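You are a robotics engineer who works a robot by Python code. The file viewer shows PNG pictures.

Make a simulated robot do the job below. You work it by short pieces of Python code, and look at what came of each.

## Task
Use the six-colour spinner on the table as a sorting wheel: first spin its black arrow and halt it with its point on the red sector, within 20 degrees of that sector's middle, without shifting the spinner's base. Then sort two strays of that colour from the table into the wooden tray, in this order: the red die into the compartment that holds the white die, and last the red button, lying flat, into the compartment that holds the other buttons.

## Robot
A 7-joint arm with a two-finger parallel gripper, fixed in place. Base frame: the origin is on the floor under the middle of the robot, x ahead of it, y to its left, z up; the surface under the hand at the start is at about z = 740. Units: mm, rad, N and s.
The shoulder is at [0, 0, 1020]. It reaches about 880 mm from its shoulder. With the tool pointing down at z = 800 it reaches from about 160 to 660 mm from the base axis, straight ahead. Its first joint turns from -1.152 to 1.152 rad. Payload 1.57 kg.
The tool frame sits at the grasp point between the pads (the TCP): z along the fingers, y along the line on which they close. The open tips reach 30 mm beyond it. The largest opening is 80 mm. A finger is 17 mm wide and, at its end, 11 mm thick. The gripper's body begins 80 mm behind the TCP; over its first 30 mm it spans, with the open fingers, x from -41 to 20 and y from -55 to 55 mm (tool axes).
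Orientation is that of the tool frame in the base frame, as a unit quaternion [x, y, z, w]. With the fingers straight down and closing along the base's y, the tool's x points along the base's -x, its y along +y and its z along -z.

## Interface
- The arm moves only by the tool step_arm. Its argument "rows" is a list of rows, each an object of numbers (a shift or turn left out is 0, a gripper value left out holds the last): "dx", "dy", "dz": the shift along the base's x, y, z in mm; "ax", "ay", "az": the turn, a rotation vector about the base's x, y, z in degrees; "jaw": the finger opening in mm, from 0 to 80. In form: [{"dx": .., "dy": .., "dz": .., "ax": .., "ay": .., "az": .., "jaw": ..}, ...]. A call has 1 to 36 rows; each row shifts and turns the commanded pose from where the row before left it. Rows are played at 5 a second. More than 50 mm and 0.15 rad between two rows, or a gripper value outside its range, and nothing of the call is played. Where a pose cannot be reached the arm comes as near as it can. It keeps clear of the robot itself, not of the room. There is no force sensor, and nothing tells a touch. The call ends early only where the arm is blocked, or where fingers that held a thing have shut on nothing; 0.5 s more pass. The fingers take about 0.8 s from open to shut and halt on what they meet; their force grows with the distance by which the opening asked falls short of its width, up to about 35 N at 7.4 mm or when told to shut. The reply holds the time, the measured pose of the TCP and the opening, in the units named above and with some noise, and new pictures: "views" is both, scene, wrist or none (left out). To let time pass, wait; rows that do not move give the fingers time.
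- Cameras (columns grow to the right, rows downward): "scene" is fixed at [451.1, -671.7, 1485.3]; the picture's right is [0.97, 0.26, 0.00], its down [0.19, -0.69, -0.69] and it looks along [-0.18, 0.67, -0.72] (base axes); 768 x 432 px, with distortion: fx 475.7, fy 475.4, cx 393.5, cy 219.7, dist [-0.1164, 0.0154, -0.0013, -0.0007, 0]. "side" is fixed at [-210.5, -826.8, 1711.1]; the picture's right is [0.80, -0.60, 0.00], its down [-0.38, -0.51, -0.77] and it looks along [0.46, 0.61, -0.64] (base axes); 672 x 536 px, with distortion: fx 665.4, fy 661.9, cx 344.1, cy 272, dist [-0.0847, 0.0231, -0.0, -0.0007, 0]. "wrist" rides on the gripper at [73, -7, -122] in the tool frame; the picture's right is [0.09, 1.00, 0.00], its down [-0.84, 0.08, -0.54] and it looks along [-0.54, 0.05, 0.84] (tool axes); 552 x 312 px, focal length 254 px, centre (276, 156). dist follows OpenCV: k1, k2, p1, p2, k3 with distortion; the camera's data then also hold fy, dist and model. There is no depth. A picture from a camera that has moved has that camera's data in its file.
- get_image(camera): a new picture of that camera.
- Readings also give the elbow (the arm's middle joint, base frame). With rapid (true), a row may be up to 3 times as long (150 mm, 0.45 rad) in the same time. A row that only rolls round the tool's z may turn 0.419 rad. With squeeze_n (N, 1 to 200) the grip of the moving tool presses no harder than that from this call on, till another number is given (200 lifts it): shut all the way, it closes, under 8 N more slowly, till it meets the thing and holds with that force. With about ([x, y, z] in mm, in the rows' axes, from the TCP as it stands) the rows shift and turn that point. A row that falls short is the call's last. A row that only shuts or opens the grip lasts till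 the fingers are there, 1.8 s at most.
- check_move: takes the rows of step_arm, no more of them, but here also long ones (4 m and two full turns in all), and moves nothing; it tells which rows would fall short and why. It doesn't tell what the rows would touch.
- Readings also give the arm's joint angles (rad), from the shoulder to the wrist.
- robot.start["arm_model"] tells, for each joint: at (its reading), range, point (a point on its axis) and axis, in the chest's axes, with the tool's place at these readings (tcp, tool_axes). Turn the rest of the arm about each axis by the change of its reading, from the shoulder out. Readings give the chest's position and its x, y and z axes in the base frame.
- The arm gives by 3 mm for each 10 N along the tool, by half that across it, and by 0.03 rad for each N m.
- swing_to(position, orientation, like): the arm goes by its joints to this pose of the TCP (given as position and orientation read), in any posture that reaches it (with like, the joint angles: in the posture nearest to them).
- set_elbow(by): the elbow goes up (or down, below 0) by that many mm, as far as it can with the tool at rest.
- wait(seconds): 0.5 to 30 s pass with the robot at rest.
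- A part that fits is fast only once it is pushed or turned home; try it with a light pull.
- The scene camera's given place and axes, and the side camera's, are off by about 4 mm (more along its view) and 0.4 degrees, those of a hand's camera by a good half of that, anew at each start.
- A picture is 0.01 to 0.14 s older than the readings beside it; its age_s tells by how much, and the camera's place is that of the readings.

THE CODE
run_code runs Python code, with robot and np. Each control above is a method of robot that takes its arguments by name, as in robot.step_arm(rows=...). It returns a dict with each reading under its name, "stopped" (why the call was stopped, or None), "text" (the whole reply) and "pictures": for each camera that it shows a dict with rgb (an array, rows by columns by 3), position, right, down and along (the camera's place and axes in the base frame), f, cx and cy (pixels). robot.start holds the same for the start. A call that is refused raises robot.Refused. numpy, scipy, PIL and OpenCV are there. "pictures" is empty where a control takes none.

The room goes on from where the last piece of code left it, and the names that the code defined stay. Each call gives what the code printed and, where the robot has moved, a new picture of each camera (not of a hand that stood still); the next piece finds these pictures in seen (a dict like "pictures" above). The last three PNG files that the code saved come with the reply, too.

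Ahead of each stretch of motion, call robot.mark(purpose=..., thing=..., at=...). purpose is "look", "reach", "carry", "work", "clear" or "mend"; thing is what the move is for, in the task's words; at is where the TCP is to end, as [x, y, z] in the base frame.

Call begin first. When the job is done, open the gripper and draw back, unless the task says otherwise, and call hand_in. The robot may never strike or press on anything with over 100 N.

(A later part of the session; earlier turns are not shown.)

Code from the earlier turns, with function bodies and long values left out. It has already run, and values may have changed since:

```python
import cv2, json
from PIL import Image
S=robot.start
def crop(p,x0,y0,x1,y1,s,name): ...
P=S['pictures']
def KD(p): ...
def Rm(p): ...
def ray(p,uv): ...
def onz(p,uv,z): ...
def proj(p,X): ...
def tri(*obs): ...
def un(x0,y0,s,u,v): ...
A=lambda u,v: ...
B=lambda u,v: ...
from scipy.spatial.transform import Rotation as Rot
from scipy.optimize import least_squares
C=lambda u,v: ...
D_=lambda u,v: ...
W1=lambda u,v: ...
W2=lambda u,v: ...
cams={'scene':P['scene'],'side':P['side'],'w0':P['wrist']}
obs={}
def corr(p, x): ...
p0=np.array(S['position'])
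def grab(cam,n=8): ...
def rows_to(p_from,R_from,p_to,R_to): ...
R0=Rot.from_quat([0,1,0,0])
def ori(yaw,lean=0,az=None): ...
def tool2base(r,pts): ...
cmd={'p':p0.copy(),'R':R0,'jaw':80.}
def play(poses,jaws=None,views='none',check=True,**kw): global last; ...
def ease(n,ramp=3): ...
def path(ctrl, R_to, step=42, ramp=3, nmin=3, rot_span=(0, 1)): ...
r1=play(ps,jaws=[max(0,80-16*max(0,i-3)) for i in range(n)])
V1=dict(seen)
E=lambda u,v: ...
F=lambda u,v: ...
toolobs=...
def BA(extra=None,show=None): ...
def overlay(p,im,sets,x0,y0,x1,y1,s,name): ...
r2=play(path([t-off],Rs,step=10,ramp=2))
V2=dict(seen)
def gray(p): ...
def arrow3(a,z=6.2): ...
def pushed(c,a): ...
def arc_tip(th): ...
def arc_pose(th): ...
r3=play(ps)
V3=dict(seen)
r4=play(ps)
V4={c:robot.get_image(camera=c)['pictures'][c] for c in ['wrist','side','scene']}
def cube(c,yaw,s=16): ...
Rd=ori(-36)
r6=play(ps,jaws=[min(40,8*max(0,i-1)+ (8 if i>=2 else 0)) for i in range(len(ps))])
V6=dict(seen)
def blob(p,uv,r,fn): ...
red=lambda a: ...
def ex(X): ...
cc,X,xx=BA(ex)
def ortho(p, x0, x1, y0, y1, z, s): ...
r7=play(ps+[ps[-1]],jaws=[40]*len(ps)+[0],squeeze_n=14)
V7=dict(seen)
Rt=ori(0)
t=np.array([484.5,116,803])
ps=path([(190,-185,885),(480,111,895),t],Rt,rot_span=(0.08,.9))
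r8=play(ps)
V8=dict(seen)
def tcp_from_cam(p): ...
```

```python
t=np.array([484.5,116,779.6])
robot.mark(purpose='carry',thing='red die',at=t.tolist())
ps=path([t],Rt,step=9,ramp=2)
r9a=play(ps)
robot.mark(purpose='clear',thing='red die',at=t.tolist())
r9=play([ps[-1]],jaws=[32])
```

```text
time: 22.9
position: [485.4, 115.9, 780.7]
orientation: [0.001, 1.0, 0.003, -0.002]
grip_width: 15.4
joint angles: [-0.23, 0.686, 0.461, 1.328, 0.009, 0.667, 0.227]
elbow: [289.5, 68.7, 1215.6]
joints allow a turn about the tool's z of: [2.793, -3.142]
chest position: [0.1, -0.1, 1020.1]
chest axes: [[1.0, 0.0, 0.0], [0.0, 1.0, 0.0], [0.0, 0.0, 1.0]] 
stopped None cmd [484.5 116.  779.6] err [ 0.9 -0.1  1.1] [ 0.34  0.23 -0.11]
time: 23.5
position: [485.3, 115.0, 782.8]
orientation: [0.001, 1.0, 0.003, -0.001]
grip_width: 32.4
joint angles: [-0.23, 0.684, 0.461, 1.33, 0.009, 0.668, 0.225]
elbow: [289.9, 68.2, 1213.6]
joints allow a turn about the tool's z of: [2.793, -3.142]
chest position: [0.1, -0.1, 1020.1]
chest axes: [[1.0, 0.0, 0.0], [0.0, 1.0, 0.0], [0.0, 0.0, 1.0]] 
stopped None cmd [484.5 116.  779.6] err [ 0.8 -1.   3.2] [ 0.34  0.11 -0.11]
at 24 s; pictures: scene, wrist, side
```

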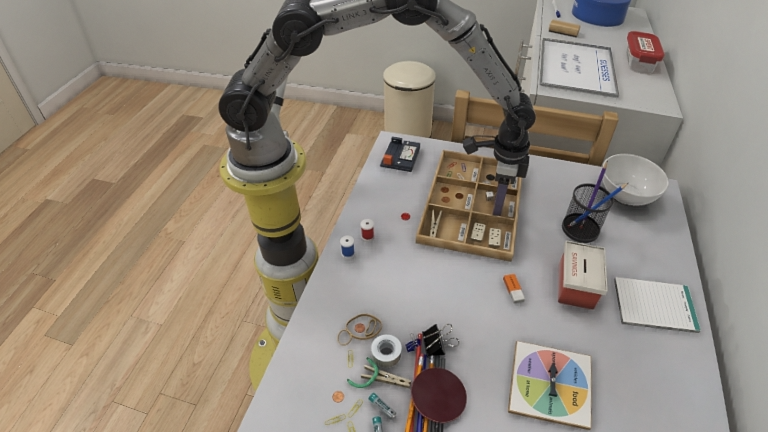

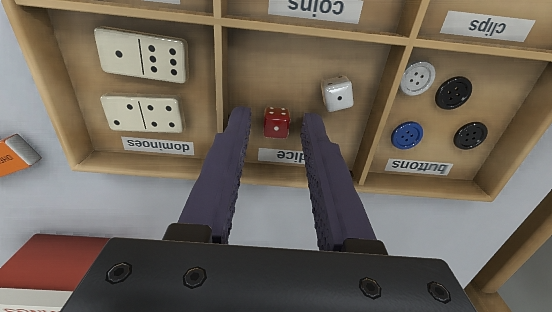

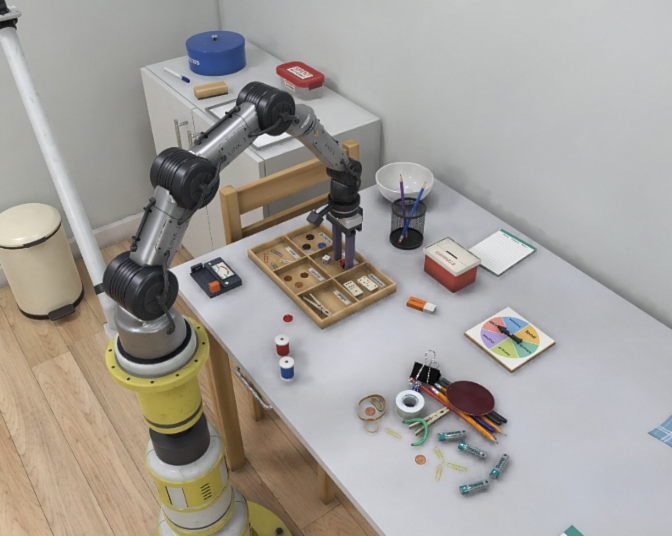

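```python
V9=dict(seen)
from scipy.ndimage import map_coordinates, gaussian_filter1d
# nominal wrist camera in tool frame
Rct=Rm(P['wrist'])@R0.as_matrix()
pcs=[Rot.from_quat(r['orientation']).inv().apply(np.array(v['wrist']['position'])-r['position']) for v,r in [(P,S),(V1,r1),(V2,r2),(V3,r3),(V4,r4),(V6,r6),(V7,r7),(V8,r8),(V9,r9)]]
print(np.mean(pcs,0),np.std(pcs,0))
wt=dict(position=np.array([73,-7,-121.7]),right=Rct[0],down=Rct[1],along=Rct[2],f=253.5,cx=276.,cy=156.)
def edge(im,cam,a,b,n=121):
    pts=np.linspace(a,b,n);uv=proj(cam,pts)
    g=np.array([map_coordinates(im[...,k].astype(float),[uv[:,1],uv[:,0]],order=3) for k in range(3)]).T@[.3,.59,.11]
    d=np.gradient(gaussian_filter1d(g,2));i=np.argmax(d[5:-5])+5
    w=np.clip(d[max(0,i-12):i+13]-.3*d[i],0,None);j=(w*np.arange(max(0,i-12),min(n,i+13))).sum()/w.sum()
    return np.array(a)+(np.array(b)-a)*j/(n-1)
def fingers(cam):
  out=[]
  for v,j in [(P,80.1),(V1,0),(V3,0),(V4,0),(V6,40.3),(V7,15.4),(V8,15.4),(V9,32.4)]:
    im=v['wrist']['rgb'];o=[]
    for s in (-1,1):
        ys=[edge(im,cam,[8.5,s*(j/2+7),z],[8.5,s*(j/2+15),z])[1] for z in np.arange(12,22.1,1)]
        zs=[edge(im,cam,[8.5,s*(j/2+y),25],[8.5,s*(j/2+y),39])[2] for y in np.arange(2.5,6.6,.5)]
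        o+=[np.median(ys),np.median(zs)]
    print(j,np.array(o),'width-jaw',round(o[2]-o[0]-j,2),'mid',round((o[2]+o[0])/2,2));out.append(o)
  return out
_=fingers(wt);print();_=fingers(corr(wt,xx[12:18]))
```

```text
[  71.85   -6.1  -120.97] [0.97 0.63 0.59]
80.1 [-53.55  35.58  51.79  33.78] width-jaw 25.24 mid -0.88
0 [-11.5   36.22  10.57  36.04] width-jaw 22.07 mid -0.46
0 [-11.48  35.9   10.42  35.55] width-jaw 21.89 mid -0.53
0 [-11.34  35.76  10.62  35.96] width-jaw 21.96 mid -0.36
40.3 [-33.02  35.31  32.18  34.16] width-jaw 24.89 mid -0.42
15.4 [-20.23  35.    19.53  34.67] width-jaw 24.36 mid -0.35
15.4 [-19.95  35.34  19.51  34.84] width-jaw 24.05 mid -0.22
32.4 [-29.93  35.38  28.11  34.93] width-jaw 25.65 mid -0.91

80.1 [-54.78  32.39  49.97  33.21] width-jaw 24.65 mid -2.4
0 [-13.27  34.88   8.59  33.43] width-jaw 21.87 mid -2.34
0 [-13.25  33.13   8.44  33.46] width-jaw 21.69 mid -2.4
0 [-13.16  33.24   8.7   33.5 ] width-jaw 21.87 mid -2.23
40.3 [-34.61  32.81  30.17  33.39] width-jaw 24.48 mid -2.22
15.4 [-21.95  32.83  17.48  33.51] width-jaw 24.02 mid -2.24
15.4 [-21.71  32.74  17.47  33.54] width-jaw 23.78 mid -2.12
32.4 [-29.91  32.51  26.13  33.52] width-jaw 23.63 mid -1.89
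at 24 s; pictures: none, as the robot has not moved
```

```python
pc=np.array([71.9,-6.1,-121.0]); wt['position']=pc
def fuse(v,reads,cmdp,off=(0.6,-1.0,0.8)):
    p=dict(v['wrist']); Rtool=Rm(p).T@Rct
    a=np.array(p['position'])-Rtool@pc
    allp=[a]+[np.array(r['position']) for r in reads]+([np.array(cmdp)+off] if cmdp is not None else [])
    t=np.mean(allp,0); p['position']=t+Rtool@pc; p['tcp']=t; p['Rtool']=Rtool
    if cmdp is not None: print('tcp',t,'meas-cmd',np.mean(allp[:-1],0)-cmdp)
    return p
for k,v,rs,c in [('w0',P,[S],p0),('w1',V1,[r1],[603.39,-300.78,814.86]),('w2',V2,[r2],[603.29,-300.17,781.52]),('w6',V6,[r6],[184.9,-187.6,811.2]),('w7',V7,[r7],[185.6,-189.4,775.7]),('w8',V8,[r8],[484.5,116,803]),('w9',V9,[r9a,r9],[484.5,116,779.6])]:
    cams[k]=fuse(v,rs,np.array(c))
Ga=lambda u,v:un(300,20,6,u,v);Gb=lambda u,v:un(80,5,6,u,v)
for k,uv in {'wdie':Ga(193,407),'blue':Ga(563,620),'bk1':Ga(906,622),'bk2':Ga(805,386),'x1':Ga(560,110),'t++':Ga(1029,983),'x2':Gb(875,92),'dom1':Gb(350,262),'t+-':Gb(80,896)}.items(): obs[k]['w8']=uv
crop(V9['wrist'],310,25,510,210,6,'a.png')
crop(V9['wrist'],60,5,300,185,5,'b.png')
crop(V7['wrist'],255,20,552,250,4,'c.png')
```

```text
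tcp [ 469.73  193.43 1037.63] meas-cmd [-0.1 -0.5  0.1]
tcp [ 604.55 -301.56  816.62] meas-cmd [ 1.44 -0.67  2.24]
tcp [ 603.57 -301.7   782.09] meas-cmd [ 0.12 -1.8   0.46]
tcp [ 186.   -187.89  811.6 ] meas-cmd [1.35 0.06 0.2 ]
tcp [ 185.97 -190.34  776.21] meas-cmd [ 0.26 -0.9   0.36]
tcp [484.74 115.09 804.68] meas-cmd [ 0.06 -0.87  2.11]
tcp [485.25 115.26 781.62] meas-cmd [ 0.81 -0.66  2.42]
at 24 s; pictures: a.png, b.png, c.png
```

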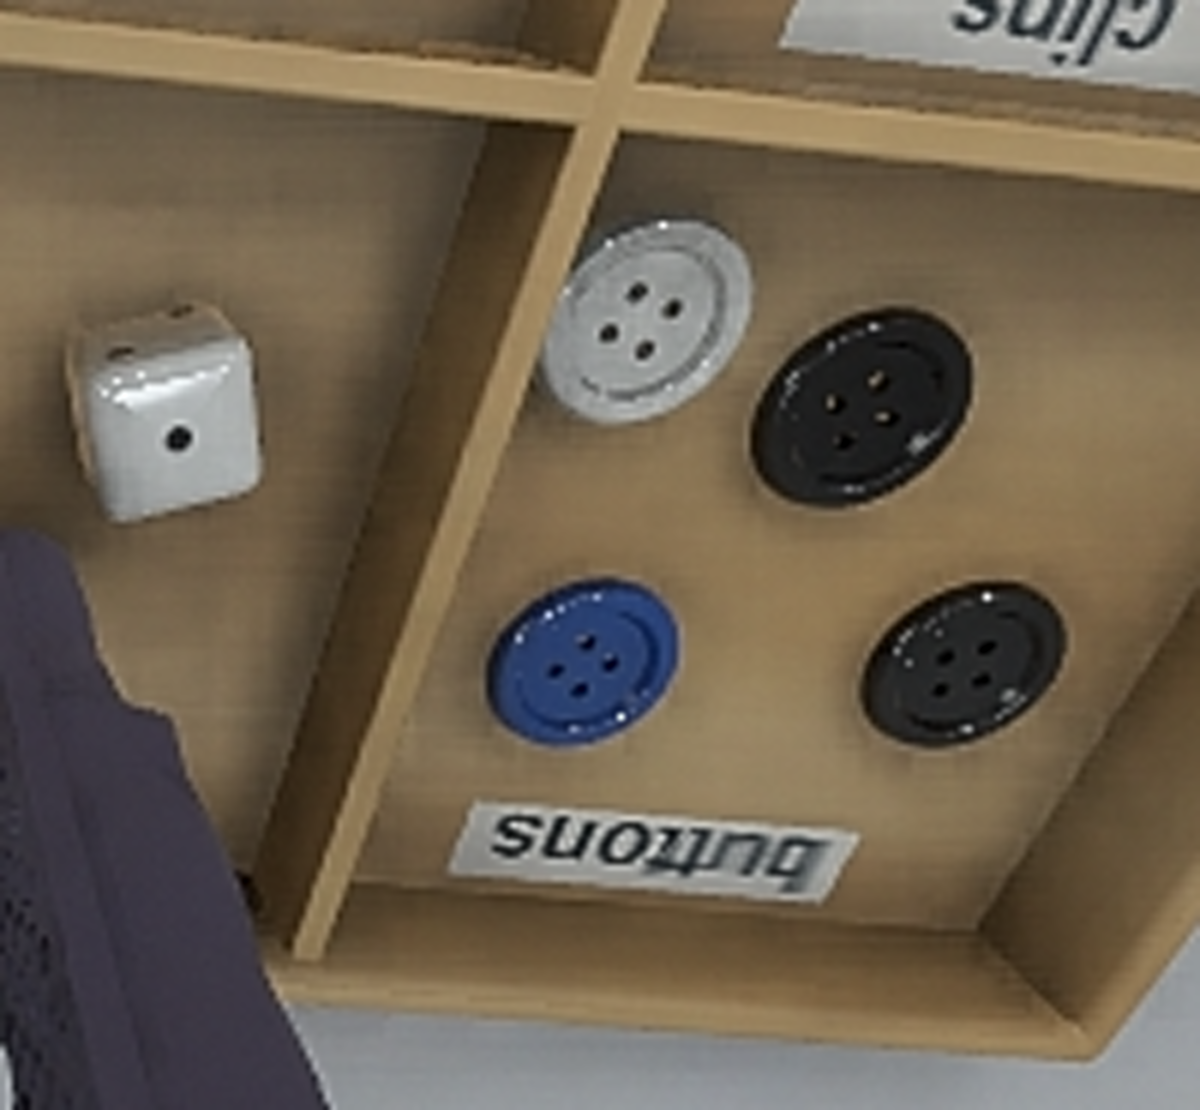

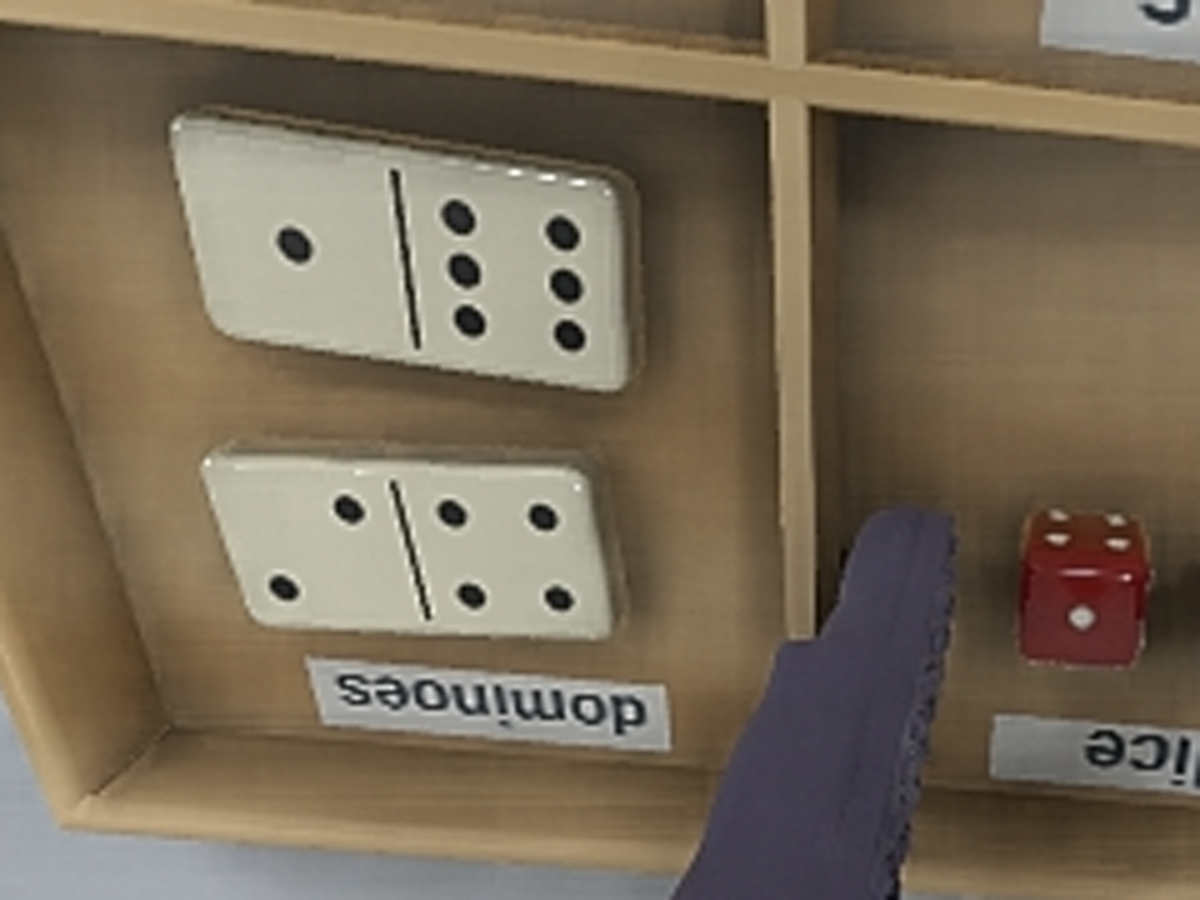

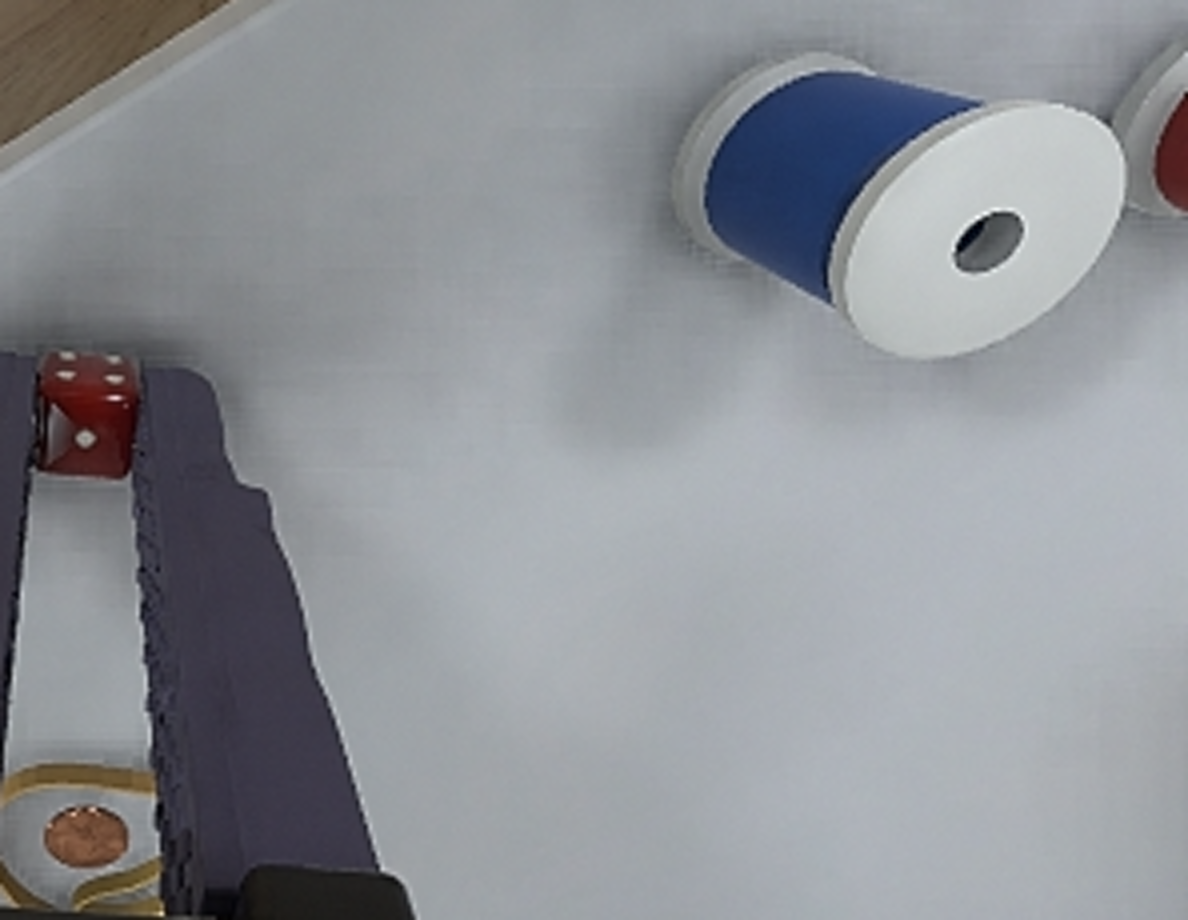

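```python
Ga=lambda u,v:un(310,25,6,u,v);Gb=lambda u,v:un(60,5,5,u,v);Gc=lambda u,v:un(255,20,4,u,v)
for k,uv in {'wdie':Ga(178,439),'blue':Ga(583,666),'bk1':Ga(963,668),'bk2':Ga(860,411),'x1':Ga(608,103),'t++':Ga(1099,1062),'x2':Gb(788,84),'dom1':Gb(295,245),'t+-':Gb(59,828)}.items(): obs[k]['w9']=uv
obs['white']={'w9':Ga(641,321),'w8':un(300,20,6,605,305),'w0':W1(908,171)}
obs['fl++']={'w9':Ga(979,930),'w8':un(300,20,6,930,869),'w0':W1(1101,433)}
obs['fl+-']={'w9':Gb(171,726),'w8':un(80,5,6,191,792),'w0':W1(222,345)}
obs['sb']['w7']=Gc(989,242);obs['coin']['w7']=Gc(86,838)
toolobs=toolobs[1:] if toolobs[0][0]=='w1' else toolobs
# finger outline pixels
fc=corr(wt,xx[12:18]); FO=[]
for v,j in [(P,80.1),(V6,40.3),(V7,15.4),(V8,15.4),(V9,32.4)]:
    for s in (-1,1):
        im=v['wrist']['rgb']
        FO.append((j,s,proj(fc,[edge(im,fc,[8.5,s*(j/2+8)-1,z],[8.5,s*(j/2+16)-1,z]) for z in np.arange(12,22.1,2)]),proj(fc,[edge(im,fc,[8.5,s*(j/2+y)-1,24],[8.5,s*(j/2+y)-1,37]) for y in np.arange(3,7.1,1)])))
def onx(c,uv,x=8.5):
    d=np.c_[(uv-[c['cx'],c['cy']])/c['f'],np.ones(len(uv))]@Rm(c); return c['position']+d*((x-c['position'][0])/d[:,0])[:,None]
def fres(x6):
    c=corr(wt,x6)
    y=np.array([s*np.median(onx(c,a)[:,1])-j/2 for j,s,a,b in FO]); z=np.mean([np.median(onx(c,b)[:,2]) for j,s,a,b in FO])
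    return np.r_[(y-y.mean())/.2,(z-30)/1.0]
def BA(extra=None,show=None):
    names=list(obs); X0=np.array([tri(*[(cams[c],uv) for c,uv in obs[k].items()])[0] for k in names])
    ws=[c for c in cams if c[0]=='w']
    n0=18+6*len(ws)
    def get(x):
        cc={'scene':corr(cams['scene'],x[0:6]),'side':corr(cams['side'],x[6:12])}
        for i,w in enumerate(ws): cc[w]=corr(cams[w],x[12:18]+x[18+6*i:24+6*i])
        return cc,dict(zip(names,x[n0:].reshape(-1,3)))
    def res(x):
        cc,X=get(x); r=[]
        for c in cc:
            ks=[k for k in names if c in obs[k]]
            if ks: r+=list(((proj(cc[c],[X[k] for k in ks])-np.array([obs[k][c] for k in ks]))/(0.3 if c[0]=='s' else 0.4)).ravel())
        r+=list(x[0:6]/[3,3,5,.3,.3,.3])+list(x[6:12]/[3,3,5,.3,.3,.3])+list(x[12:18]/[1.6,1.6,2.5,.22,.22,.22])
        for i in range(len(ws)): r+=list(x[18+6*i:24+6*i]/[.5,.5,.5,.06,.06,.06])
        for c,Pt,uv,sd in toolobs: r+=list((proj(cc[c],Pt)[0]-uv)/sd)
        r+=list(fres(x[12:18]))
        if extra: r+=list(extra(X))
        return np.array(r)
    s=least_squares(res,np.r_[np.zeros(n0),X0.ravel()],loss='soft_l1',f_scale=2,max_nfev=25)
    cc,X=get(s.x); sd=np.sqrt(np.diag(np.linalg.inv(s.jac.T@s.jac)))
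    print(s.x[:n0].reshape(-1,6),sd[12:18],s.cost,fres(s.x[12:18]))
    for i,k in enumerate(names):
        if show is None or k in show: print(k,X[k],sd[n0+3*i:n0+3*i+3],{c:round(float(np.linalg.norm(proj(cc[c],X[k])[0]-obs[k][c])),1) for c in obs[k]})
    return cc,X,s.x
cc,X,xx=BA(ex)
```

```text
[[ 0.88 -0.68  4.34 -0.36 -0.27 -0.12]
 [-0.7   1.7  -0.08  0.01  0.1   0.04]
 [-0.1   0.84  0.6   0.1   0.09  0.31]
 [-0.17  0.24  0.1   0.03 -0.    0.04]
 [ 0.33 -0.19  0.19 -0.01 -0.02 -0.01]
 [-0.52  0.13 -0.27  0.01  0.03 -0.02]
 [-0.07 -0.28 -0.19 -0.01  0.    0.  ]
 [ 0.14  0.27  0.2   0.01 -0.01 -0.  ]
 [ 0.14 -0.63 -0.12 -0.03 -0.02  0.01]
 [ 0.13  0.11  0.   -0.    0.01  0.01]] [0.27 0.52 0.85 0.12 0.09 0.08] 64.3070692785797 [-2.11  0.9  -1.03 -1.01 -0.29 -0.31 -1.09 -0.34  6.37 -1.11  0.4 ]
c1 [ 554.9  -205.86  749.12] [0.54 0.51 1.07] {'scene': 0.2, 'side': 0.8, 'w0': 1.4, 'w1': 0.2, 'w2': 0.2}
c2 [ 683.56 -205.94  749.27] [0.76 0.53 1.06] {'scene': 0.6, 'side': 0.1, 'w0': 0.3, 'w1': 0.4, 'w2': 0.4}
c3 [ 683.13 -334.25  749.39] [0.8  0.48 1.07] {'scene': 0.1, 'side': 0.0, 'w1': 0.2, 'w2': 0.2}
c4 [ 554.55 -334.04  749.36] [0.59 0.42 1.06] {'scene': 0.5, 'side': 0.2, 'w1': 0.0, 'w2': 0.3}
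hub [ 618.71 -270.52  759.5 ] [0.85 0.56 1.47] {'scene': 0.2, 'side': 0.1, 'w1': 0.2}
tip [ 590.25 -286.54  751.65] [0.72 0.5  1.42] {'scene': 0.2, 'side': 0.4, 'w1': 0.2}
tail [ 641.43 -257.16  756.45] [0.94 0.63 1.54] {'scene': 0.3, 'side': 0.4, 'w1': 0.1}
rp [ 589.23 -218.33  749.54] [0.59 0.48 1.07] {'scene': 0.4, 'side': 0.2, 'w0': 1.1, 'w1': 0.1, 'w2': 0.2}
rb [ 648.9  -218.5   749.51] [0.69 0.5  1.06] {'scene': 0.4, 'side': 0.3, 'w0': 0.5, 'w1': 0.4, 'w2': 0.5}
t++ [528.69 279.98 764.13] [0.68 0.76 1.07] {'scene': 0.3, 'side': 0.4, 'w0': 0.4, 'w8': 0.5, 'w9': 0.5}
t+- [527.92 -18.72 764.04] [0.53 0.44 0.98] {'scene': 0.1, 'side': 0.1, 'w0': 0.3, 'w8': 0.1, 'w9': 0.3}
t-- [330.44 -19.46 764.24] [0.63 0.87 1.11] {'scene': 0.3, 'side': 0.3}
t-+ [330.65 277.99 763.99] [0.78 1.25 1.13] {'scene': 0.3, 'side': 0.4}
bk1 [485.02 250.5  748.34] [0.63 0.81 1.27] {'scene': 0.0, 'side': 0.4, 'w0': 0.1, 'w8': 0.0, 'w9': 0.2}
bk2 [457.05 224.68 747.99] [0.56 0.72 1.29] {'scene': 0.1, 'side': 0.3, 'w0': 0.2, 'w8': 0.2, 'w9': 0.3}
blue [488.82 206.61 748.51] [0.63 0.64 1.27] {'scene': 0.2, 'side': 0.1, 'w0': 0.2, 'w8': 0.1, 'w9': 0.1}
wdie [461.99 150.09 761.81] [0.53 0.43 1.22] {'scene': 0.3, 'side': 0.4, 'w0': 0.2, 'w8': 0.1, 'w9': 0.1}
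x1 [429.38 179.53 762.59] [0.48 0.53 1.22] {'scene': 0.2, 'side': 0.5, 'w0': 0.1, 'w8': 0.0, 'w9': 0.2}
x2 [429.14  81.63 763.27] [0.45 0.36 1.07] {'scene': 0.2, 'side': 0.1, 'w0': 0.2, 'w8': 0.1, 'w9': 0.1}
rbut [290.93  49.04 744.21] [0.68 1.33 1.67] {'scene': 0.1, 'side': 0.1}
sr [229.06 -29.8  784.7 ] [0.63 0.84 1.14] {'scene': 0.0, 'side': 0.0}
sb [204.09 -85.   784.69] [0.58 0.6  1.12] {'scene': 0.0, 'side': 0.0, 'w6': 0.1, 'w7': 0.1}
rdie [ 187.   -187.73  758.18] [0.54 0.46 1.13] {'scene': 0.1, 'side': 0.1, 'w6': 0.0}
dom1 [451.32  24.5  753.1 ] [0.47 0.41 1.02] {'scene': 0.1, 'side': 0.1, 'w0': 0.3, 'w8': 0.1, 'w9': 0.1}
lp [ 559.19 -270.17  749.41] [0.56 0.4  1.07] {'scene': 0.3, 'side': 0.4, 'w1': 0.2, 'w2': 0.1}
lg [ 588.96 -321.62  749.44] [0.63 0.42 1.07] {'scene': 0.3, 'side': 0.4, 'w1': 0.2, 'w2': 0.2}
coin [ 278.43 -244.64  742.58] [0.57 0.46 1.04] {'scene': 0.1, 'side': 0.1, 'w6': 0.1, 'w7': 0.2}
coin2 [ 283.06 -377.35  742.57] [0.69 0.62 1.07] {'scene': 0.0, 'side': 0.0}
white [450.22 198.09 747.84] [0.56 0.73 1.56] {'w9': 0.0, 'w8': 0.1, 'w0': 0.1}
fl++ [519.89 269.11 751.1 ] [0.84 1.02 1.4 ] {'w9': 0.3, 'w8': 0.2, 'w0': 0.6}
fl+- [521.79 -12.73 746.67] [1.25 1.39 2.15] {'w9': 0.2, 'w8': 0.3, 'w0': 0.4}
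at 24 s; pictures: none, as the robot has not moved
```

```python
Bs=np.array([X[k][:2] for k in ['bk1','bk2','blue','white']])
def clear_(x,y,yaw,half=24.5):
    c,s=np.cos(np.radians(yaw)),np.sin(np.radians(yaw));M=np.array([[c,s],[-s,c]])
    q=np.array([[8.5,half],[-8.5,half],[8.5,-half],[-8.5,-half]])@M+[x,y]
    wall=min(q[:,0].min()-430,522-q[:,0].max(),q[:,1].min()-180,273.5-q[:,1].max(),x-440.7,511.3-x,y-190.7,262.8-y)
    l=(Bs-[x,y])@M.T; d=np.linalg.norm(np.maximum(abs(l)-[8.5,half-1],0),axis=1)-10.7
    return min(wall,d.min(),(np.linalg.norm(l,axis=1)-21.4).min())
for xr,yr in [((440,470),(235,264)),((495,512),(200,264))]:
    best=sorted([(clear_(x,y,a),x,y,a) for x in range(*xr) for y in range(*yr) for a in range(-90,90,6)],reverse=True)[:4];print(best)
```

```text
[(np.float64(0.5153284956583235), 455, 250, -48), (np.float64(0.10534162175355277), 454, 250, -48), (np.float64(0.10534162175355277), 454, 249, -48), (np.float64(0.07671128624697587), 453, 249, -42)]
[(3.3000000000000114, 508, 241, 0), (3.3000000000000114, 508, 240, 0), (np.float64(3.1944183143411227), 508, 239, 0), (np.float64(3.101683763672469), 508, 242, 0)]
at 24 s; pictures: none, as the robot has not moved
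```

```python
t=np.array([290.3,49.6,795])
robot.mark(purpose='reach',thing='red button',at=[291,49,771.5])
ps=path([(486,116.5,872),(292,50,872),t],Rt,step=36)
print(np.array([p for p,_ in ps]))
r10=play(ps,jaws=[32,32,32]+[38]*(len(ps)-3))
```

```text
[[484.27 115.92 786.11]
 [480.21 114.52 802.88]
 [464.   108.97 825.02]
 [437.26  99.8  840.96]
 [407.44  89.59 848.99]
 [376.69  79.06 850.87]
 [346.13  68.6  846.89]
 [317.26  58.74 835.71]
 [297.2   51.91 817.41]
 [290.92  49.8  801.48]
 [290.3   49.6  795.  ]]
time: 26.2
position: [290.9, 47.7, 794.5]
orientation: [0.001, 1.0, 0.003, 0.0]
grip_width: 38.5
joint angles: [-0.159, 0.166, 0.759, 1.97, 0.023, 0.246, 0.14]
elbow: [194.4, 31.5, 1290.8]
joints allow a turn about the tool's z of: [2.793, -3.142]
chest position: [0.1, -0.1, 1020.1]
chest axes: [[1.0, 0.0, 0.0], [0.0, 1.0, 0.0], [0.0, 0.0, 1.0]] 
stopped None cmd [290.3  49.6 795. ] err [ 0.6 -1.9 -0.5] [ 0.34  0.   -0.11]
at 26 s; pictures: scene, wrist, side
```

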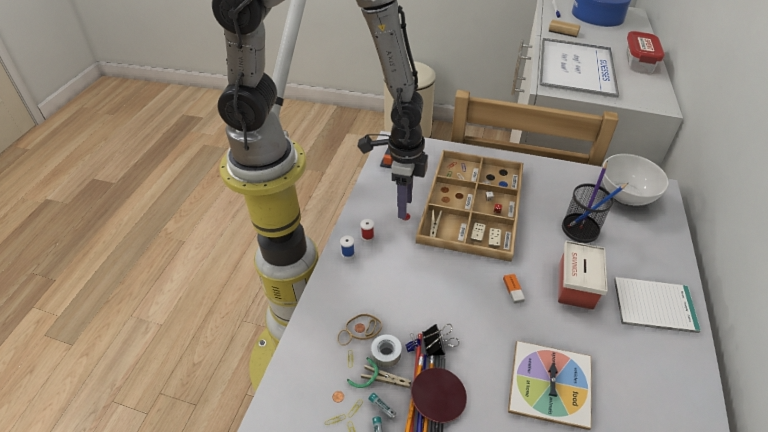

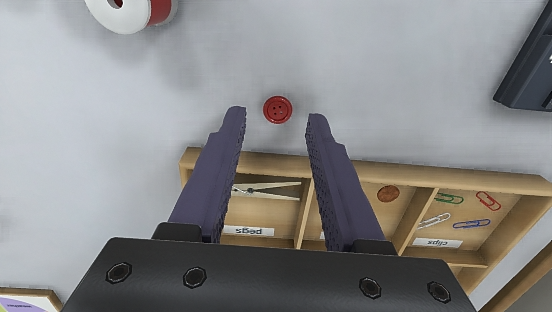

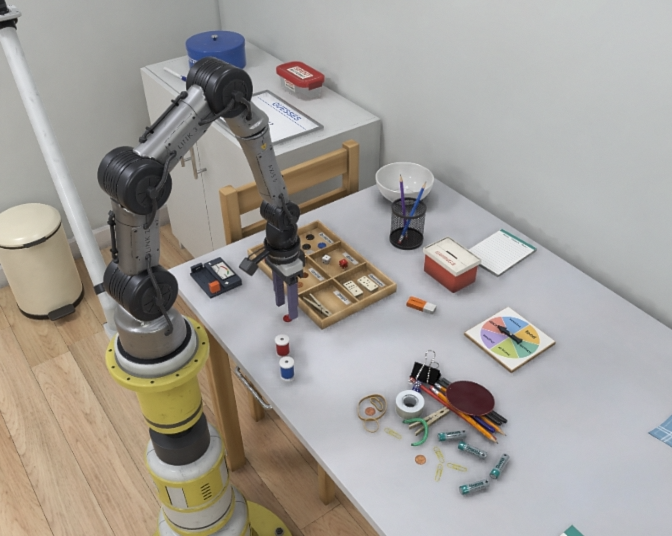

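```python
V10=dict(seen)
cams['w10']=fuse(V10,[r10],cmd['p'],off=(.6,-1,.3))
crop(V10['wrist'],215,80,340,145,10,'a.png')
crop(V10['wrist'],165,135,552,270,3,'b.png')
obs['rbut']['w10']=blob(V10['wrist'],(278,110),22,red)
obs['coin3']={'w10':blob(V10['wrist'],(389,193),14,lambda a:(a[...,0]-a[...,1])/(a[...,0]+a[...,1]+1)),'scene':C(724,299),'side':D_(264,342)}
print(obs['rbut'],obs['coin3'])
cc,X,xx=BA(ex,show=['rbut','coin','coin3','rdie','c1','t--','bk1','blue','wdie'])
th=np.linspace(0,2*np.pi,40)
circ=lambda c,r:np.c_[c[0]+r*np.cos(th),c[1]+r*np.sin(th),np.full(40,c[2])]
overlay(cc['w10'],V10['wrist']['rgb'],[circ(X['rbut'],10.5)],250,85,305,135,18,'c.png')
```

```text
tcp [290.54  47.95 795.21] meas-cmd [ 0.05 -1.97  0.16]
{'scene': (405.03, 215.95), 'side': (287.41, 317.74), 'w10': (277.2372675477919, 109.53123945590036)} {'w10': (387.27608635534557, 193.08072200083856), 'scene': (444.4, 189.4), 'side': (287.4, 278.0)}
[[ 0.87 -0.71  4.48 -0.36 -0.27 -0.11]
 [-0.93  1.61  0.14  0.02  0.09  0.07]
 [-0.12  0.84  0.54  0.12  0.08  0.31]
 [-0.19  0.19  0.06  0.02 -0.    0.04]
 [ 0.32 -0.19  0.21 -0.01 -0.02 -0.01]
 [-0.54  0.14 -0.25  0.01  0.03 -0.02]
 [-0.09 -0.28 -0.17 -0.01  0.01  0.  ]
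 [ 0.11  0.27  0.25  0.01 -0.01  0.  ]
 [ 0.09 -0.69 -0.07 -0.03 -0.01  0.01]
 [ 0.08  0.05  0.06 -0.01  0.01  0.01]
 [ 0.19  0.2  -0.17  0.01 -0.02 -0.  ]] [0.27 0.52 0.85 0.12 0.09 0.07] 65.89891237976668 [-2.14  0.91 -1.03 -1.01 -0.27 -0.3  -1.08 -0.34  6.37 -1.11  0.3 ]
c1 [ 554.91 -205.89  749.2 ] [0.54 0.51 1.06] {'scene': 0.2, 'side': 0.8, 'w0': 1.4, 'w1': 0.2, 'w2': 0.2}
t-- [330.47 -19.55 764.2 ] [0.63 0.86 1.1 ] {'scene': 0.3, 'side': 0.3}
bk1 [485.04 250.53 748.23] [0.63 0.8  1.26] {'scene': 0.0, 'side': 0.4, 'w0': 0.1, 'w8': 0.0, 'w9': 0.2}
blue [488.85 206.62 748.39] [0.63 0.64 1.26] {'scene': 0.2, 'side': 0.1, 'w0': 0.2, 'w8': 0.1, 'w9': 0.1}
wdie [462.   150.06 761.7 ] [0.53 0.43 1.21] {'scene': 0.3, 'side': 0.4, 'w0': 0.2, 'w8': 0.1, 'w9': 0.1}
rbut [291.07  49.34 743.8 ] [0.57 0.55 1.23] {'scene': 0.2, 'side': 0.1, 'w10': 0.0}
rdie [ 187.06 -187.79  758.11] [0.53 0.46 1.12] {'scene': 0.1, 'side': 0.1, 'w6': 0.0}
coin [ 278.51 -244.7   742.58] [0.57 0.45 1.03] {'scene': 0.1, 'side': 0.1, 'w6': 0.1, 'w7': 0.2}
coin3 [358.95 153.54 746.77] [0.75 0.93 1.35] {'w10': 0.2, 'scene': 0.1, 'side': 0.4}
at 26 s; pictures: a.png, b.png, c.png
```

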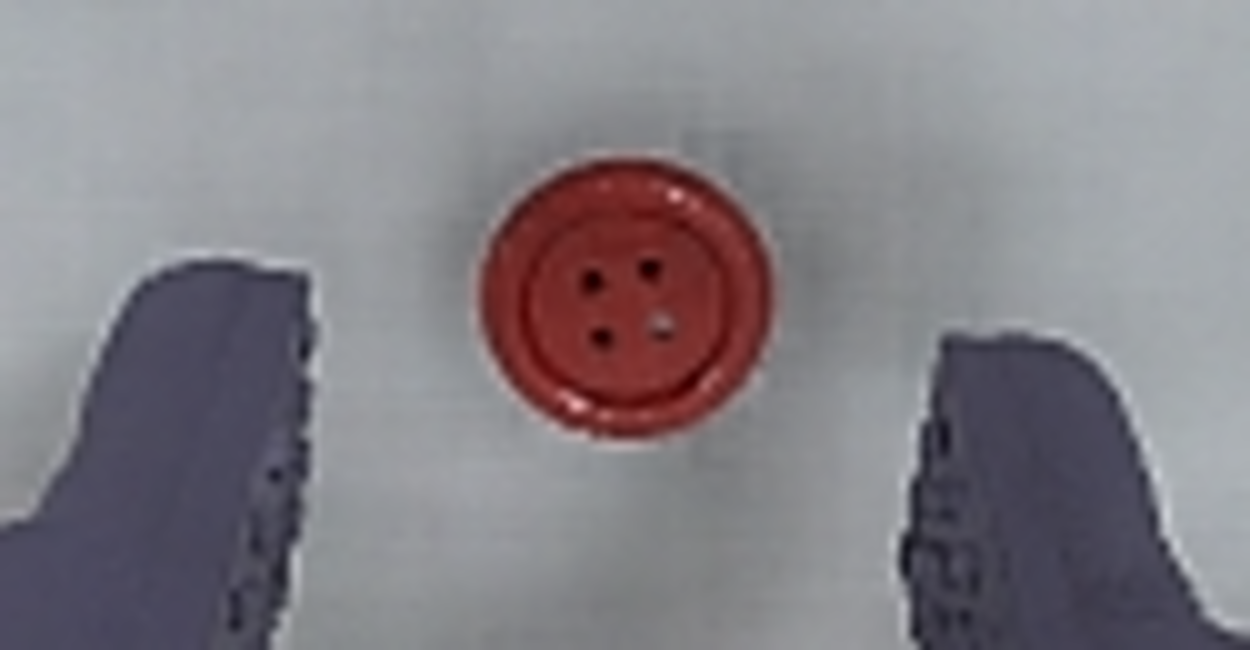

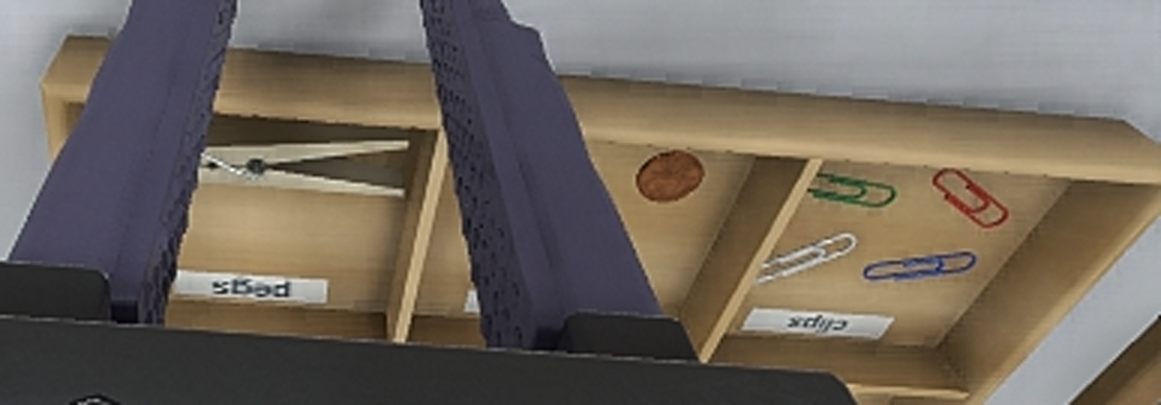

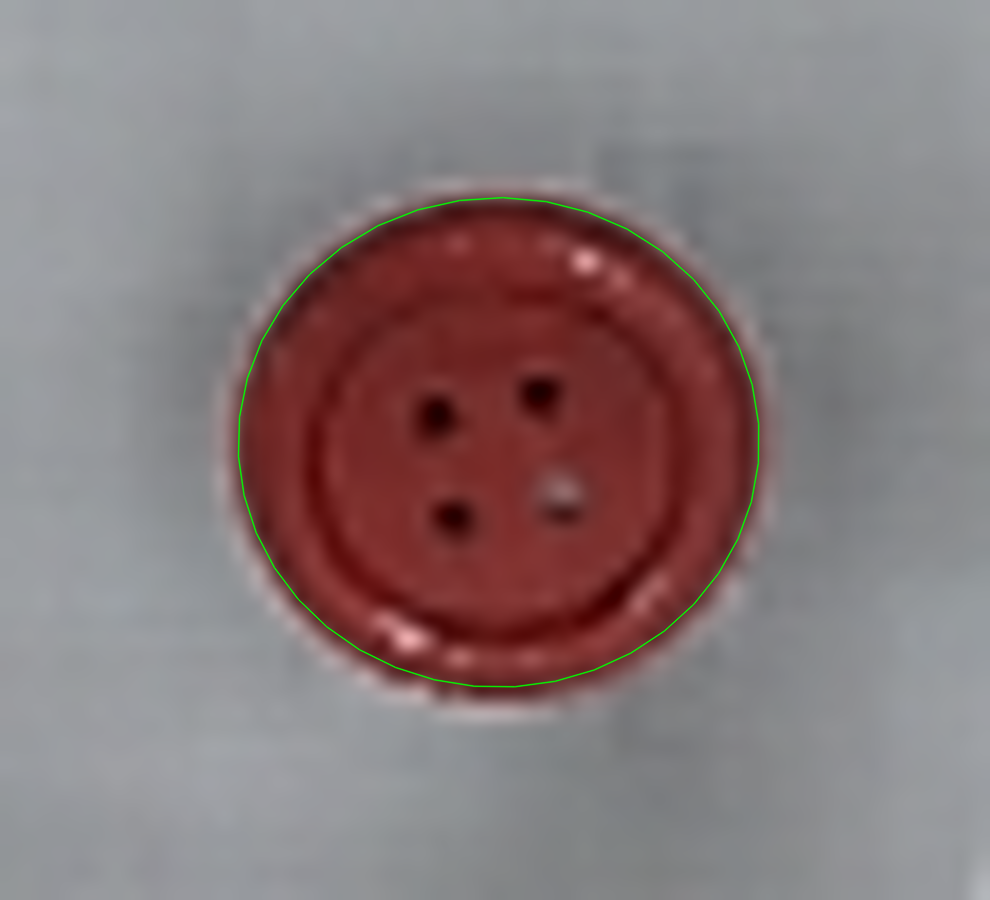

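```python
t=np.array([290.8,50.7,770.8])
robot.mark(purpose='reach',thing='red button',at=[291,49.3,771])
ps=path([t],Rt,step=8,ramp=2.5)
r11=play(ps,jaws=[31]*len(ps))
```

```text
time: 27.6
position: [292.0, 48.6, 770.3]
orientation: [0.001, 1.0, 0.003, 0.0]
grip_width: 31.2
joint angles: [-0.162, 0.225, 0.798, 1.934, 0.028, 0.185, 0.136]
elbow: [209.8, 32.9, 1274.7]
joints allow a turn about the tool's z of: [2.793, -3.142]
chest position: [0.1, -0.1, 1020.1]
chest axes: [[1.0, 0.0, 0.0], [0.0, 1.0, 0.0], [0.0, 0.0, 1.0]] 
stopped None cmd [290.8  50.7 770.8] err [ 1.2 -2.1 -0.5] [ 0.34  0.   -0.11]
at 28 s; pictures: scene, wrist, side
```

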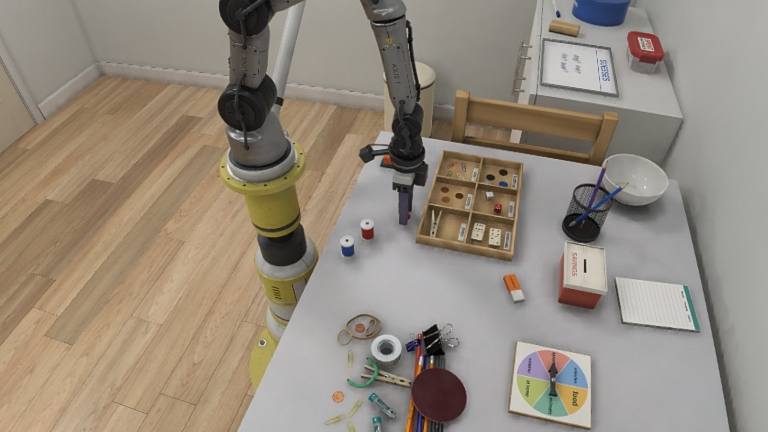

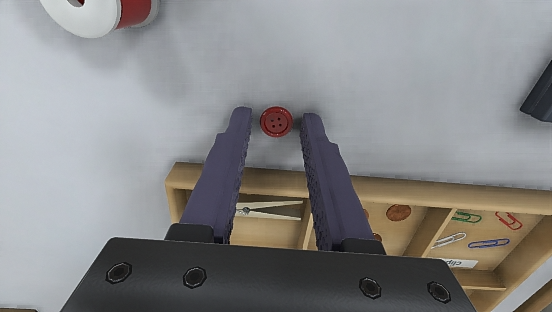

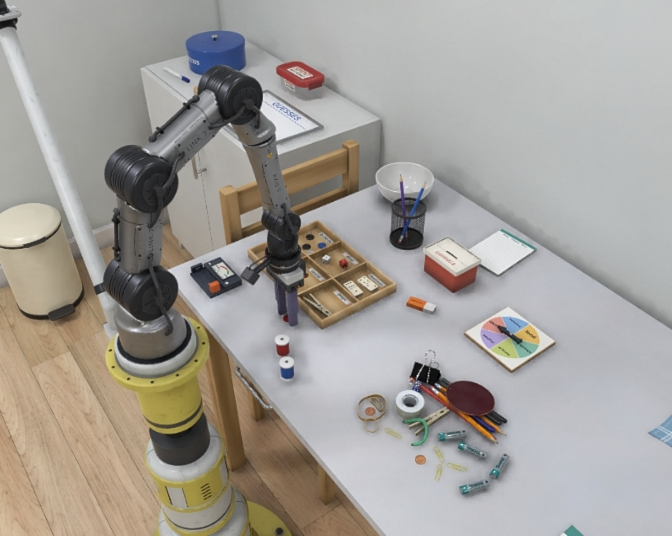

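```python
V11=dict(seen)
cams['w11']=fuse(V11,[r11],cmd['p'],off=(.6,-1,.3))
crop(V11['wrist'],215,85,340,150,10,'a.png')
# photometric estimate of the camera's shift, on the tray's front wall and floor
def relshift(ca,ima,imb,pts,d0):
    ga=cv2.GaussianBlur(ima.astype(np.float32),(0,0),1.);gb=cv2.GaussianBlur(imb.astype(np.float32),(0,0),1.1)
    def smp(g,uv): return np.stack([map_coordinates(g[...,k],[uv[:,1],uv[:,0]],order=1) for k in range(3)],1)
    a=smp(ga,proj(ca,pts))
    def f(x):
        c=dict(ca);c['position']=ca['position']+x[:3]
        return (smp(gb,proj(c,pts))*x[3:6]-a).ravel()
    return least_squares(f,np.r_[d0,1,1,1],loss='soft_l1',f_scale=6,diff_step=1e-2).x
g=lambda xs,ys,zs:np.array(np.meshgrid(xs,ys,zs)).reshape(3,-1).T
pts=np.r_[g([330.5],np.arange(-25,-5,.7),np.arange(735,764,.7)),g([330.5],np.arange(130,230,1.5),np.arange(735,764,.7)),g(np.arange(279,303,.5),np.arange(37,61,.5),[743.5]),g(np.arange(352,405,.7),np.arange(195,260,.7),[746])]
print(relshift(cc['w10'],V10['wrist']['rgb'],V11['wrist']['rgb'],pts,[.5,1.1,-24.2]))
crop(V11['side'],265,295,310,340,18,'b.png')
```

```text
tcp [291.53  49.5  770.81] meas-cmd [ 0.79 -1.29 -0.14]
[  1.86   0.98 -24.45   1.03   1.02   1.03]
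at 28 s; pictures: a.png, b.png
```

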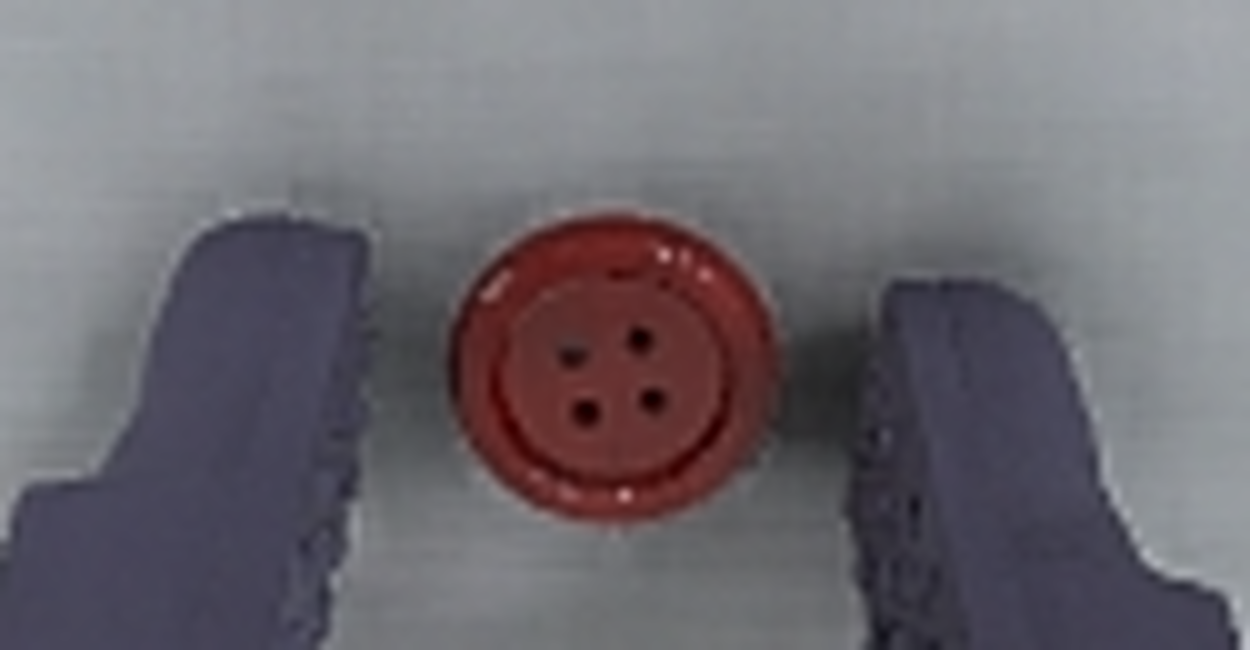

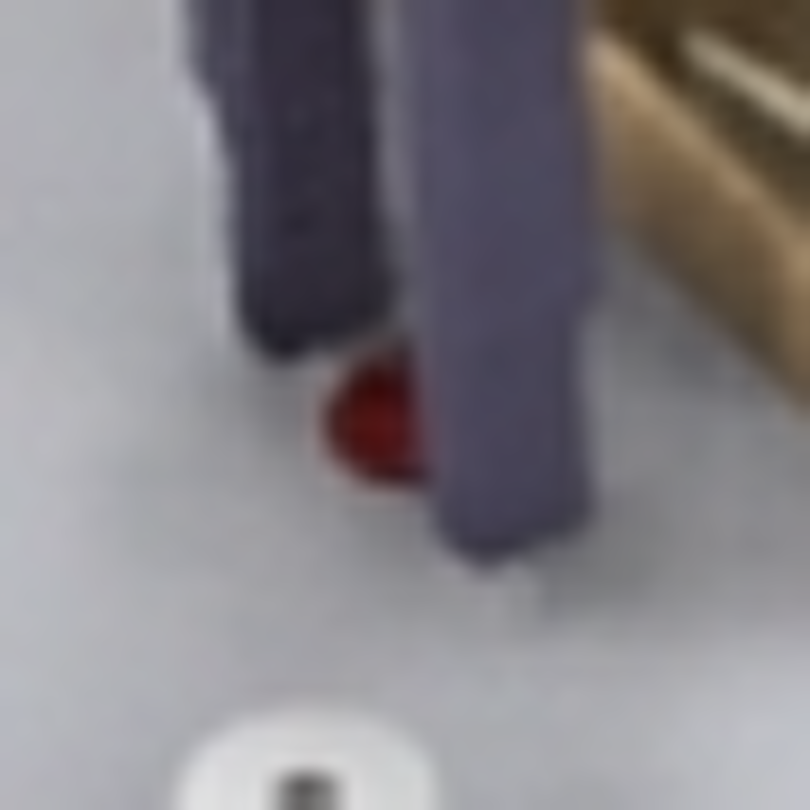

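```python
t=cmd['p']+[0,0,-0.6]
robot.mark(purpose='reach',thing='red button',at=[291,49.3,770.3])
r12=play([(t,Rt),(t,Rt)],jaws=[27,0],squeeze_n=10)
w=robot.get_image(camera='wrist')['pictures']['wrist']
crop(w,215,85,340,150,10,'a.png')
```

```text
time: 28.5
position: [292.1, 48.7, 770.2]
orientation: [0.001, 1.0, 0.003, 0.0]
grip_width: 21.3
joint angles: [-0.162, 0.225, 0.798, 1.934, 0.028, 0.185, 0.136]
elbow: [212.1, 35.1, 1270.1]
joints allow a turn about the tool's z of: [2.793, -3.142]
chest position: [0.1, -0.1, 1020.1]
chest axes: [[1.0, 0.0, 0.0], [0.0, 1.0, 0.0], [0.0, 0.0, 1.0]] 
stopped None cmd [290.8  50.7 770.2] err [ 1.3 -2.   0. ] [ 0.34  0.   -0.11]
at 29 s; pictures: scene, wrist, side, a.png
```

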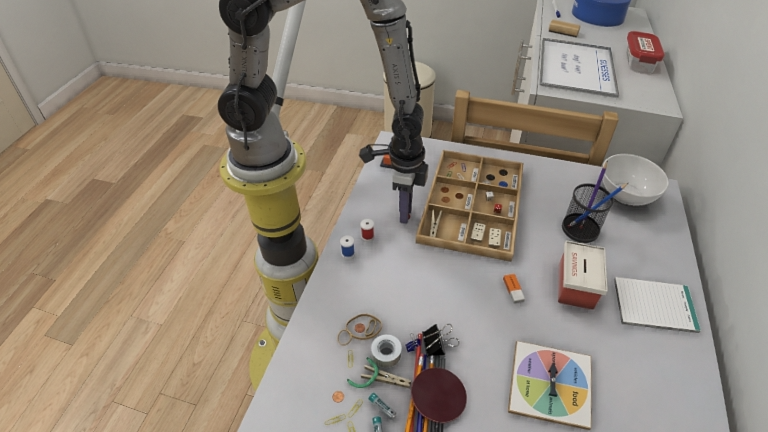

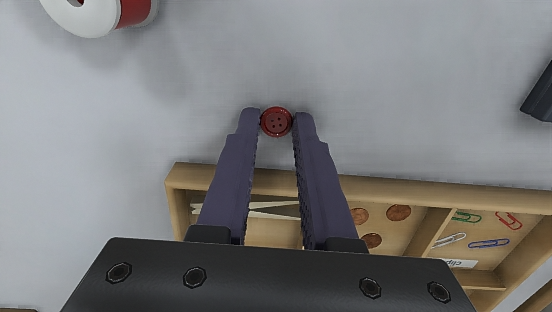

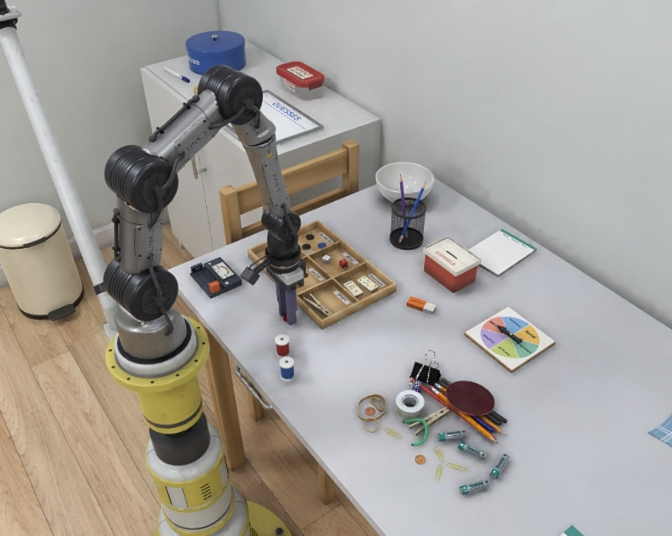

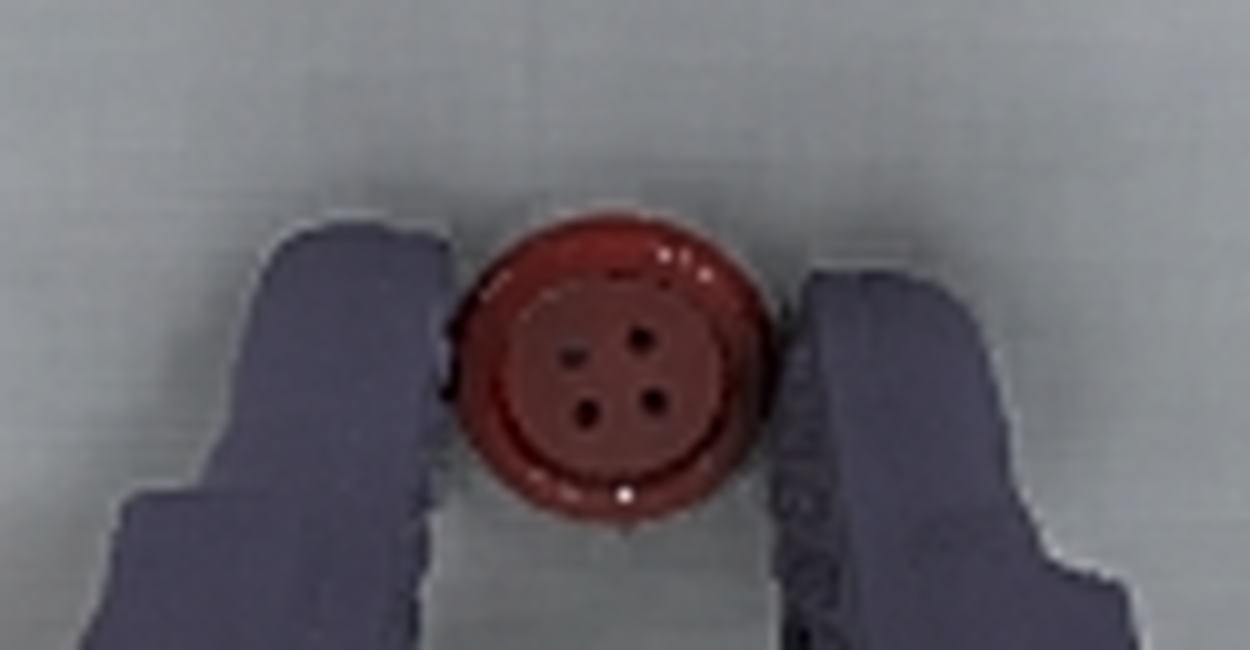

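```python
V12=dict(seen)
print('chair',tri((cc['scene'],(462,93)),(cc['side'],(227,188))),tri((cc['scene'],(611,115)),(cc['side'],(352,143))))
def foot(x,y,z,half=25): return np.array([[x+8.5,y+half,z],[x-8.5,y+half,z],[x-8.5,y-half,z],[x+8.5,y-half,z]])
box=lambda z:np.array([[431.4,181.5,z],[523.7,181.5,z],[523.7,275,z],[431.4,275,z]])
overlay(cc['w9'],V9['wrist']['rgb'],[box(745),box(763),foot(508.5,238,745),circ([508.5,238,746],10.7)],335,30,535,215,6,'a.png')
Bs=np.array([X[k][:2] for k in ['bk1','bk2','blue','white']]);print(Bs)
```

```text
chair (array([352.35, 392.2 , 863.99]), [1.5935239228242206, 1.5935239228242635]) (array([716.7 , 389.61, 865.93]), [0.3264300278022029, 0.3264300278022005])
[[485.04 250.53]
 [457.06 224.7 ]
 [488.85 206.62]
 [450.22 198.08]]
at 29 s; pictures: a.png
```

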